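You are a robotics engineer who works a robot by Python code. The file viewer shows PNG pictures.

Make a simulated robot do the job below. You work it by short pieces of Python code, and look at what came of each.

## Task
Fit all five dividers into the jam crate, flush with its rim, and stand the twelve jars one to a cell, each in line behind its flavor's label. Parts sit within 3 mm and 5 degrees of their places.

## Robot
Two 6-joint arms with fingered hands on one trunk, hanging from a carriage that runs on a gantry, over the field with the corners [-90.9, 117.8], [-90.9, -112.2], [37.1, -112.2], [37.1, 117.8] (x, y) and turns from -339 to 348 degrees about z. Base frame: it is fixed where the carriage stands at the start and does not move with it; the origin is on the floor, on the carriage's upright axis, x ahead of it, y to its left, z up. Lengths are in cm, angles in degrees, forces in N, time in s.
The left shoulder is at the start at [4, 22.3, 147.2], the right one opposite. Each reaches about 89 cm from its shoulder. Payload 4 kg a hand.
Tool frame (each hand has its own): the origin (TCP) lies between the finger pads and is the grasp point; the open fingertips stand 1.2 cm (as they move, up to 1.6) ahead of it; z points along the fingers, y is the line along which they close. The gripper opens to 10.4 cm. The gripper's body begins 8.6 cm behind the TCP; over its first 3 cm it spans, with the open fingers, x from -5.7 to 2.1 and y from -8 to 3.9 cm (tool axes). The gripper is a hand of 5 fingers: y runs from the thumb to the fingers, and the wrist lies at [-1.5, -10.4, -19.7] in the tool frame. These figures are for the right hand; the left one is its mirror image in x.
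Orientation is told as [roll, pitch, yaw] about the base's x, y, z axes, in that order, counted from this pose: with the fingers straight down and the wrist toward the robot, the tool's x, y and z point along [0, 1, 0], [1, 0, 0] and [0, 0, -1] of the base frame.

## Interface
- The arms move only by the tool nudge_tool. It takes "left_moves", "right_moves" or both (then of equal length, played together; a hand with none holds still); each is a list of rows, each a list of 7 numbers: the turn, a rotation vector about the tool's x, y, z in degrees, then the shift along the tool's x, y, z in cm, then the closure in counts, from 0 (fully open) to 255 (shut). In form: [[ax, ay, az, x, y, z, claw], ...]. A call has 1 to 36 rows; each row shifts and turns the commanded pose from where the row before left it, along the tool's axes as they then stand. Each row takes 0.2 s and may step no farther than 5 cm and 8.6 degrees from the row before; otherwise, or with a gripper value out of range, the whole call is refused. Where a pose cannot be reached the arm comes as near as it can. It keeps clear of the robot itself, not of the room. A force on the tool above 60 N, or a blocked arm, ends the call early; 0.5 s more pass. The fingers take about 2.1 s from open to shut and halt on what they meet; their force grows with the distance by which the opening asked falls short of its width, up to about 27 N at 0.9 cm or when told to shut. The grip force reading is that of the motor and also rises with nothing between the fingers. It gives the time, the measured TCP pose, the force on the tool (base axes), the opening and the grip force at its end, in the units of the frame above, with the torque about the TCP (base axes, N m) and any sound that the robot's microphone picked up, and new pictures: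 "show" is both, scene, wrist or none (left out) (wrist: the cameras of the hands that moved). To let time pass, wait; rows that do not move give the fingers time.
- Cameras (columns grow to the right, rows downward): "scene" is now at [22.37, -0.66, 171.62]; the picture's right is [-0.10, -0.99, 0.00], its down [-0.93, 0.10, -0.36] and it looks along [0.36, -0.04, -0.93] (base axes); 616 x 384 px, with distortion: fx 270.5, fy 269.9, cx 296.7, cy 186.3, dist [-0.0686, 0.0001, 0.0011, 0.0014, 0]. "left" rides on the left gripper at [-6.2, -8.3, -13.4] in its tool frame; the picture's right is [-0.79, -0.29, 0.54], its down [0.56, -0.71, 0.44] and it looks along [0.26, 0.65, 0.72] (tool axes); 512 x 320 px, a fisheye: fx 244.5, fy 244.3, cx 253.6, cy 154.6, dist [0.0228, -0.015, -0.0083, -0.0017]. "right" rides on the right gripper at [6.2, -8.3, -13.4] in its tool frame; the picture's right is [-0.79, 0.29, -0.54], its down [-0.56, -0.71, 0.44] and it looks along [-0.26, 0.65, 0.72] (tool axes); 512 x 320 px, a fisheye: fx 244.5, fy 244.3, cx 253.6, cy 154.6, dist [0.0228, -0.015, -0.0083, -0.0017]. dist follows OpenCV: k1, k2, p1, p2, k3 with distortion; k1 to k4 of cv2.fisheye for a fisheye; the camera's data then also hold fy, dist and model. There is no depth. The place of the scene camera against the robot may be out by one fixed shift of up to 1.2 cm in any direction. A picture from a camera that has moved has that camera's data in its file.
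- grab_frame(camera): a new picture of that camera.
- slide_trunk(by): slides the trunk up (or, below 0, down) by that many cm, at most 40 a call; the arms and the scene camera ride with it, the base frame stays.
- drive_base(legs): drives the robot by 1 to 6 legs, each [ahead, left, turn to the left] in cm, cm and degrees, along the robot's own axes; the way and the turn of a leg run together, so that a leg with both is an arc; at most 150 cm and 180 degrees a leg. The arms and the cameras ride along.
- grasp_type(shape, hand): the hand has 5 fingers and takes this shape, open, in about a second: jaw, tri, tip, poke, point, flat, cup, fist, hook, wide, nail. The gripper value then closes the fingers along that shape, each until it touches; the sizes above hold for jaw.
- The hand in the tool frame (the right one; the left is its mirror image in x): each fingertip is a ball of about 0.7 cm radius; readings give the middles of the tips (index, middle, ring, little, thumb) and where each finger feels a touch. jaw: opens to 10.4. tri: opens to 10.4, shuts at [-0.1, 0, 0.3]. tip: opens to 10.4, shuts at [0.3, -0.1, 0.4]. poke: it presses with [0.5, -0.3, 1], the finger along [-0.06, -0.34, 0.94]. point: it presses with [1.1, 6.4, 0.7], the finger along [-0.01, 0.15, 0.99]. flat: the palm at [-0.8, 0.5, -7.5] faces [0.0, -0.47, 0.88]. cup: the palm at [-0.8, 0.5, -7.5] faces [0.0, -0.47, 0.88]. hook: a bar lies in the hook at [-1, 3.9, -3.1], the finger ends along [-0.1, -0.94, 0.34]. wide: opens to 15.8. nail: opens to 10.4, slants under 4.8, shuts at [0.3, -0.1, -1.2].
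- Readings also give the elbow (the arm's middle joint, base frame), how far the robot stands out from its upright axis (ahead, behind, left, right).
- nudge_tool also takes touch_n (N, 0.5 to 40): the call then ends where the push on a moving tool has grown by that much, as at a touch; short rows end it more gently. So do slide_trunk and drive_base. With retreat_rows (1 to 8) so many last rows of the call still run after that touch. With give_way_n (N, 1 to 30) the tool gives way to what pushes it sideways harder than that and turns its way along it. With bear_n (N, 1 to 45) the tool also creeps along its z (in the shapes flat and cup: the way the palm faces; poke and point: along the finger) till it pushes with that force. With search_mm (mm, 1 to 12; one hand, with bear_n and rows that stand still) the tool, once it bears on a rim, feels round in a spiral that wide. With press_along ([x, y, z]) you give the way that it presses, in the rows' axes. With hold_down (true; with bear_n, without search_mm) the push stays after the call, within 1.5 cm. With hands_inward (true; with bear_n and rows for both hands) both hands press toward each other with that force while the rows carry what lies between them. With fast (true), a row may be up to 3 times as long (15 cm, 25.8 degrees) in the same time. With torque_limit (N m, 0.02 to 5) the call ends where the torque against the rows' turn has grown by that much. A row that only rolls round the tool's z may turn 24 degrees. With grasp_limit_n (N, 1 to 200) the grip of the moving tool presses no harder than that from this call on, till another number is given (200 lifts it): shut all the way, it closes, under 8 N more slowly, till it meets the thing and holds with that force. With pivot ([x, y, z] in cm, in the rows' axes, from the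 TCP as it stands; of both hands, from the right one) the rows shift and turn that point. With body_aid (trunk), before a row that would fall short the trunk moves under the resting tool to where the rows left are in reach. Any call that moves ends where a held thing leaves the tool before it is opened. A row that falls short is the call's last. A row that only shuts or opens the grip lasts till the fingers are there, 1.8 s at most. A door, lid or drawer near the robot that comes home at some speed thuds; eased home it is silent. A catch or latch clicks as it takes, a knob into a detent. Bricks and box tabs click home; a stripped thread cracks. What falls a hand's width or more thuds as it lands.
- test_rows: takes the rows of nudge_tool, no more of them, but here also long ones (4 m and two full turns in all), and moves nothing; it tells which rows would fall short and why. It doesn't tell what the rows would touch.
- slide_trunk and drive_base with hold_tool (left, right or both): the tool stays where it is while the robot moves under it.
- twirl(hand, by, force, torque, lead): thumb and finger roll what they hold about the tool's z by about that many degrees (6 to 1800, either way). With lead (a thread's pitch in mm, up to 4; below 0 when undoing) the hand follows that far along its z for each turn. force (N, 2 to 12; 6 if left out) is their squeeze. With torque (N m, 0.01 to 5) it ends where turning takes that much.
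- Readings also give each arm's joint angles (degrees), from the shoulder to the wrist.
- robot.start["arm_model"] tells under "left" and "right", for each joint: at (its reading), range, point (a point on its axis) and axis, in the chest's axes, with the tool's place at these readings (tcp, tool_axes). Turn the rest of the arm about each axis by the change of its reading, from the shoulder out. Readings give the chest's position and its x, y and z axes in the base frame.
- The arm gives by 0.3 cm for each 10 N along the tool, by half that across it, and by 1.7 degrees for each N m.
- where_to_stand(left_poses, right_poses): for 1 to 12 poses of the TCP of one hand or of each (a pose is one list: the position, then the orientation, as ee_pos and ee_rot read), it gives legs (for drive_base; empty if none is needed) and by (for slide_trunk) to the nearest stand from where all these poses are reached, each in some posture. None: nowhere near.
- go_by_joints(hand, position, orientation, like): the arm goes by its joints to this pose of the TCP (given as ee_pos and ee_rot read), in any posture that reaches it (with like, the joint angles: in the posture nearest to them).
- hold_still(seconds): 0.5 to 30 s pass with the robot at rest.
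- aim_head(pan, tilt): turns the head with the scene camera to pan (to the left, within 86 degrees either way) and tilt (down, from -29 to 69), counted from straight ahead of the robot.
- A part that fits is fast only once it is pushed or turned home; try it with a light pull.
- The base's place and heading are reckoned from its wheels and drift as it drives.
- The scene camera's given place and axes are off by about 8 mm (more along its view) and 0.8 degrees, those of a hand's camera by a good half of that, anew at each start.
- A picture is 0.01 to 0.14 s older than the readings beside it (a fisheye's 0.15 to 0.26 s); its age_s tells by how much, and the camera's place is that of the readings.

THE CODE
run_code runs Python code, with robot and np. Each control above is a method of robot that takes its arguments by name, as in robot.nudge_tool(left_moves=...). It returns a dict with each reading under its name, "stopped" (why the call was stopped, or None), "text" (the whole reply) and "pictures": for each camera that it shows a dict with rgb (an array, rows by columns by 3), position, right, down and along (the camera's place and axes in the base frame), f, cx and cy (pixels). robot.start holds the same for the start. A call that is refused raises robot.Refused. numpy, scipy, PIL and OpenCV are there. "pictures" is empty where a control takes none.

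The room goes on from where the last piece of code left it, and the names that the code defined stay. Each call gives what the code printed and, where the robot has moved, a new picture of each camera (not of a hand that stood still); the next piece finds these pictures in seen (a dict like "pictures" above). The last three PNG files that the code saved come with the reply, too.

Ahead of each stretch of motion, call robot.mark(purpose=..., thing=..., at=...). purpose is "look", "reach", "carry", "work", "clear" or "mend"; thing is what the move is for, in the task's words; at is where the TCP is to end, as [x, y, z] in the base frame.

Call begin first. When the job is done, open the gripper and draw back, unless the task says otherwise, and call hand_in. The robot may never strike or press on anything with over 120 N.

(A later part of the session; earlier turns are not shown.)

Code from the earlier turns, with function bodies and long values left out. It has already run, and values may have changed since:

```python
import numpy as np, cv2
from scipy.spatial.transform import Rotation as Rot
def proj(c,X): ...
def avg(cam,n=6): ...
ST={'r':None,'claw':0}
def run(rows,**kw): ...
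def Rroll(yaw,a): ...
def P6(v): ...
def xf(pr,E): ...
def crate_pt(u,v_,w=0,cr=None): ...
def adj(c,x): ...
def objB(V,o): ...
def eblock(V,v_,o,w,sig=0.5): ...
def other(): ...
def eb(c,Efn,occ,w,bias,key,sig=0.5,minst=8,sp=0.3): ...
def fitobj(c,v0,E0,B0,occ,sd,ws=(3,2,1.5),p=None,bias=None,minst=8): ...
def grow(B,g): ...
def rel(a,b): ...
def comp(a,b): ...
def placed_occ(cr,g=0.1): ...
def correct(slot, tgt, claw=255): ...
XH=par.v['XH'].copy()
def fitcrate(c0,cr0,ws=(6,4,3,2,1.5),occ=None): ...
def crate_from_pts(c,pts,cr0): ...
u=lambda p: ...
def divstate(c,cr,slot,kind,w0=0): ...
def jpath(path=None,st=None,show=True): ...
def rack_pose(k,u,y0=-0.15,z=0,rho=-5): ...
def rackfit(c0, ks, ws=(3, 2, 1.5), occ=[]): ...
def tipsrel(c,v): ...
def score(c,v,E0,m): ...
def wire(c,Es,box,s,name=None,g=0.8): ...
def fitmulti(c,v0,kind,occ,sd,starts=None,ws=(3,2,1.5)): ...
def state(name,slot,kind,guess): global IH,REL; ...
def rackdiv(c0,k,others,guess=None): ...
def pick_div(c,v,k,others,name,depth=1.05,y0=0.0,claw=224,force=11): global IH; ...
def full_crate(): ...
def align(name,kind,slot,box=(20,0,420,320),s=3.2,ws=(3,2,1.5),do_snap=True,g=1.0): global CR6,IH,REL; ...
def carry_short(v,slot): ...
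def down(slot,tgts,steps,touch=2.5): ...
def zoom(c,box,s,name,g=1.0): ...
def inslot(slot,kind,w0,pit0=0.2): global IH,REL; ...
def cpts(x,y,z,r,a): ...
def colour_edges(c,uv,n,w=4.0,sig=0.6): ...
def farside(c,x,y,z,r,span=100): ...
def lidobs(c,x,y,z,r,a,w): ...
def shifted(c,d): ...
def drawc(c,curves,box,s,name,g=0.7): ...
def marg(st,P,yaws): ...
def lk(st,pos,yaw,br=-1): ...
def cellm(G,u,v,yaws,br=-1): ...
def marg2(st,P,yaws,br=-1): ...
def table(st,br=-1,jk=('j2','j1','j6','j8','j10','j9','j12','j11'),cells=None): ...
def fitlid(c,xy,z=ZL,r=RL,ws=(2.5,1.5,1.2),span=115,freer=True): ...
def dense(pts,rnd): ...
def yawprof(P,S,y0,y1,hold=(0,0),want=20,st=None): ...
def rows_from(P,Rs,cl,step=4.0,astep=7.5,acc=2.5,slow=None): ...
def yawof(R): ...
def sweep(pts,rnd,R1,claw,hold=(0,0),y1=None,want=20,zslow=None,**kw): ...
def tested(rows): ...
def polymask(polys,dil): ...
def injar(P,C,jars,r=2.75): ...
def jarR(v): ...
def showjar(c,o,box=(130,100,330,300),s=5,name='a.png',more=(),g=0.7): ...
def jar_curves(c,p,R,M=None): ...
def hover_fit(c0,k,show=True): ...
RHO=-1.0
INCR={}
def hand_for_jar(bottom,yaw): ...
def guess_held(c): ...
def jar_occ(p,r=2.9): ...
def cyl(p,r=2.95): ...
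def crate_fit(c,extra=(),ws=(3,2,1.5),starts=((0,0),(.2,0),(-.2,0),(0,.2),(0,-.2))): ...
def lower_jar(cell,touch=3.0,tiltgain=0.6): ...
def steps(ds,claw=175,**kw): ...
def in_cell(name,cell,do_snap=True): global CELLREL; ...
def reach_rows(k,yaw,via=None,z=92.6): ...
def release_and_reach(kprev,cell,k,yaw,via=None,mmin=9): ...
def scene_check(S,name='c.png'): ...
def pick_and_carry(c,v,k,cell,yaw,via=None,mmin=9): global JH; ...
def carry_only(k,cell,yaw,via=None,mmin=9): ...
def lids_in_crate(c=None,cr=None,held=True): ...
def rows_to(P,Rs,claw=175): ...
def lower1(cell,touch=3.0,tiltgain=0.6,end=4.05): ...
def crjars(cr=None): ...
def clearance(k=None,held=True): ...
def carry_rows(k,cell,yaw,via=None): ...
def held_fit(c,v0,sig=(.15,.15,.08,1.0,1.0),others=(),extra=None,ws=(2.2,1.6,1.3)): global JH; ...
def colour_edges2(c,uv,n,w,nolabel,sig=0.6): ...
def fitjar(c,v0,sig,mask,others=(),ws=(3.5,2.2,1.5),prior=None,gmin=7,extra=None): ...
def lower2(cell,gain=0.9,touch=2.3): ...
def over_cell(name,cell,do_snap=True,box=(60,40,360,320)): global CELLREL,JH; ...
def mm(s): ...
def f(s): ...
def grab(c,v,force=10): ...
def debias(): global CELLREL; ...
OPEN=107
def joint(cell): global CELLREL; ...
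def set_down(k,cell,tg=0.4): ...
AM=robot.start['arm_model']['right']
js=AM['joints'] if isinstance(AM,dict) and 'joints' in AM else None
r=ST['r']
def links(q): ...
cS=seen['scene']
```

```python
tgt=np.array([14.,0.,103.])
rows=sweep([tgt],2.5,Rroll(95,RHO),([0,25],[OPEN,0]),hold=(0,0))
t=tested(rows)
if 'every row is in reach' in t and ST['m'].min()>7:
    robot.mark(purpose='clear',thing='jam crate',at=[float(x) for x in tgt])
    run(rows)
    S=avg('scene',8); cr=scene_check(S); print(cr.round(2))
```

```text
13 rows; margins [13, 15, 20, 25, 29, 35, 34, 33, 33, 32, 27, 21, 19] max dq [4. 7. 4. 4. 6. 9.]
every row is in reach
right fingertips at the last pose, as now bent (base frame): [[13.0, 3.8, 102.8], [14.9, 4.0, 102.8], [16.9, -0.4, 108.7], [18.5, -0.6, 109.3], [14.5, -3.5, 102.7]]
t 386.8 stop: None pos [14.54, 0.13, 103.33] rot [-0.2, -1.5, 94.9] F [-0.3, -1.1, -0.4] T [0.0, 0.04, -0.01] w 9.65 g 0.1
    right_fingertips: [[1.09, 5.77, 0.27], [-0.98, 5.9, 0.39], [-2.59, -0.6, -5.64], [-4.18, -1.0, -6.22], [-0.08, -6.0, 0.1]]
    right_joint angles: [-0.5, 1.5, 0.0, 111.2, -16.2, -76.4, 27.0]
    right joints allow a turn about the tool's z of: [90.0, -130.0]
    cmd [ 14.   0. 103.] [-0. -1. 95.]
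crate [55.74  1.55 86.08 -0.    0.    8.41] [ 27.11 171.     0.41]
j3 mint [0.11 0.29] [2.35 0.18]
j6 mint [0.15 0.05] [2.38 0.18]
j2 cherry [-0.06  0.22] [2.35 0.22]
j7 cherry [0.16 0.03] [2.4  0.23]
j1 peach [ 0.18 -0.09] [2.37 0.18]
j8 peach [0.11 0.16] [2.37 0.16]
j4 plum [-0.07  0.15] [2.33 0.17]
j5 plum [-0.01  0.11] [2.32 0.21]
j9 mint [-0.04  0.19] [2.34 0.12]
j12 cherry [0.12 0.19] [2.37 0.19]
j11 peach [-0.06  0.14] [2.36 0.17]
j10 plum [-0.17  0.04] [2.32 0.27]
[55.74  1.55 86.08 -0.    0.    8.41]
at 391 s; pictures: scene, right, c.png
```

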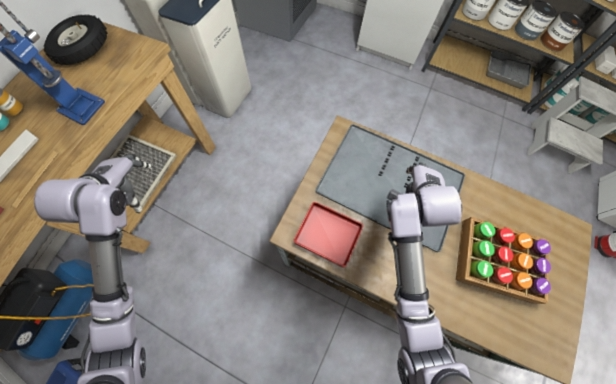

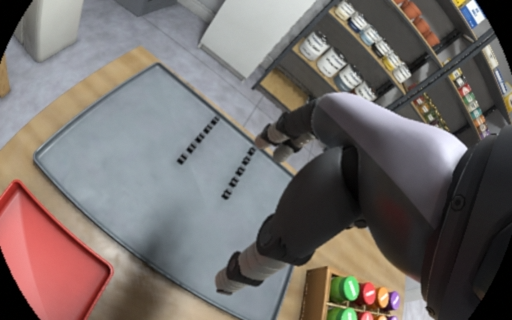

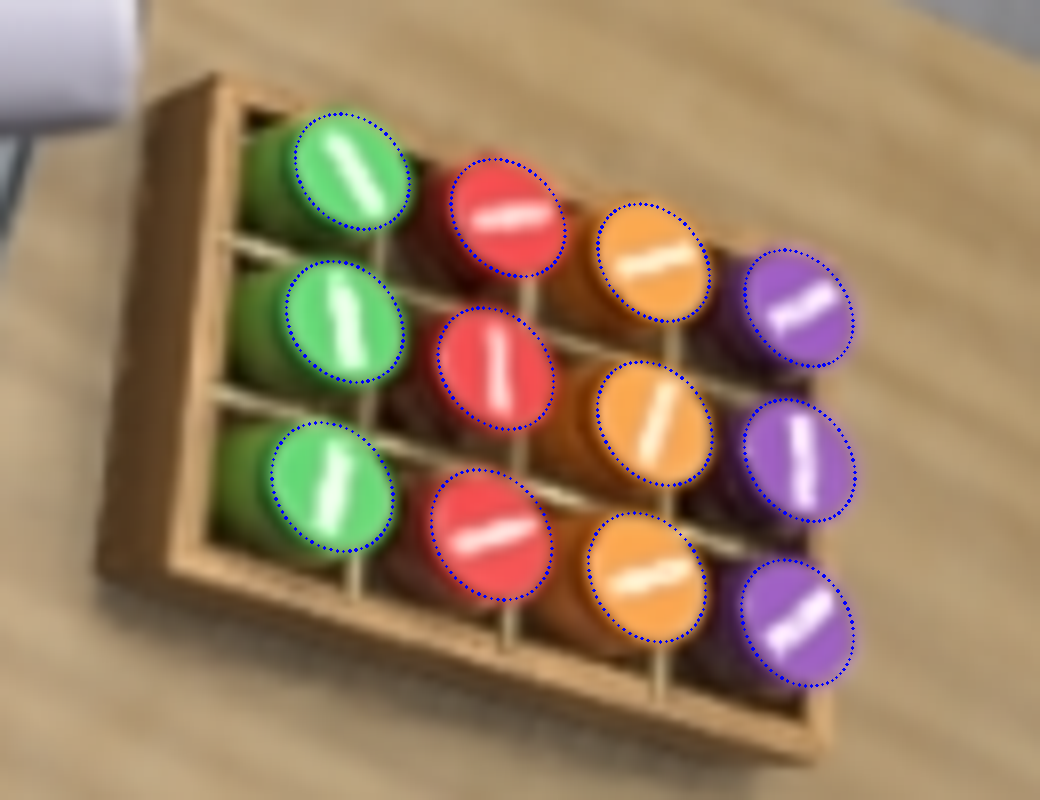

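```python
order=['j3','j6','j2','j7','j1','j8','j4','j5','j9','j12','j11','j10']
INCR_all=dict(INCR); RES={}
import io,contextlib
for nm in ['Oj8','Ij8','Fj8','Oj4','Ij4','Fj4','Oj5','Ij5','Fj5','Oj11','Oj10','Oj10b']:
    k=nm[1:].rstrip('b'); INCR.clear(); INCR.update({j:INCR_all[j] for j in order[:order.index(k)]})
    try:
        with contextlib.redirect_stdout(io.StringIO()):
            c=adj(globals()[nm],XH); g=guess_held(c); ST['jv']=g
            cr,m,q=crate_fit(c,[cyl(g[:3])]); o=lids_in_crate(c,cr,held=True)
        p,R=P6(cr); uv=proj(c,xf((p,R),np.array([[3.14,0,3.14]])))[0]
        RES[nm]=(cr,o,c,m)
        print(nm,'cam',((np.array(c['position'])-p)@R).round(1),'z',cr[2].round(2),'uv',uv.round(),{a:b[:2].round(2).tolist() for a,b in o.items()})
    except Exception as e: print(nm,'err',e)
INCR.clear(); INCR.update(INCR_all)
```

```text
Oj8 cam [ 1.1  4.9 21.9] z 86.09 uv [157. 236.] {'j7': [-0.0, -0.14], 'j1': [0.19, -0.17]}
Ij8 cam [ 1.3  5.  17.4] z 86.0 uv [173. 227.] {'j7': [0.04, -0.08], 'j1': [0.18, -0.12]}
Fj8 cam [ 1.2  5.2 16.4] z 86.01 uv [180. 223.] {'j7': [0.05, -0.1], 'j1': [0.17, -0.12]}
Oj4 cam [ 4.6 10.3 22. ] z 86.04 uv [235. 290.] {'j1': [0.13, -0.15], 'j8': [0.1, 0.09]}
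Ij4 cam [ 4.6 10.2 17.4] z 85.79 uv [267. 290.] {'j1': [0.07, -0.16], 'j8': [-0.02, 0.03]}
Fj4 cam [ 4.6 10.3 16.7] z 85.99 uv [274. 290.] {'j1': [0.07, -0.17], 'j8': [-0.02, 0.02]}
Oj5 cam [ 6.9  4.5 22.3] z 86.07 uv [179. 312.] {'j8': [0.03, 0.11], 'j4': [-0.0, 0.03]}
Ij5 cam [ 7.2  4.8 17.7] z 85.88 uv [204. 323.] {'j8': [0.09, 0.11], 'j4': [0.04, 0.15]}
Fj5 cam [ 7.1  5.  16.6] z 86.02 uv [214. 323.] {'j8': [0.11, 0.11], 'j4': [0.01, 0.15]}
Oj11 cam [-8.1  6.8 22.2] z 86.0 uv [259. 279.] {'j1': [0.24, -0.2], 'j5': [0.06, 0.14], 'j9': [-0.2, 0.03], 'j12': [0.11, 0.14]}
Oj10 cam [-1.7  6.6 21.8] z 86.03 uv [205. 326.] {'j4': [-0.0, 0.04], 'j12': [-0.05, 0.04], 'j11': [-0.05, 0.16]}
Oj10b cam [-1.8  6.2 21.8] z 85.97 uv [204. 322.] {'j4': [0.02, 0.06], 'j12': [-0.08, 0.04], 'j11': [-0.05, 0.16]}
at 391 s; pictures: none, as the robot has not moved
```

Request:
hand_in()

```text
Handed in.
```

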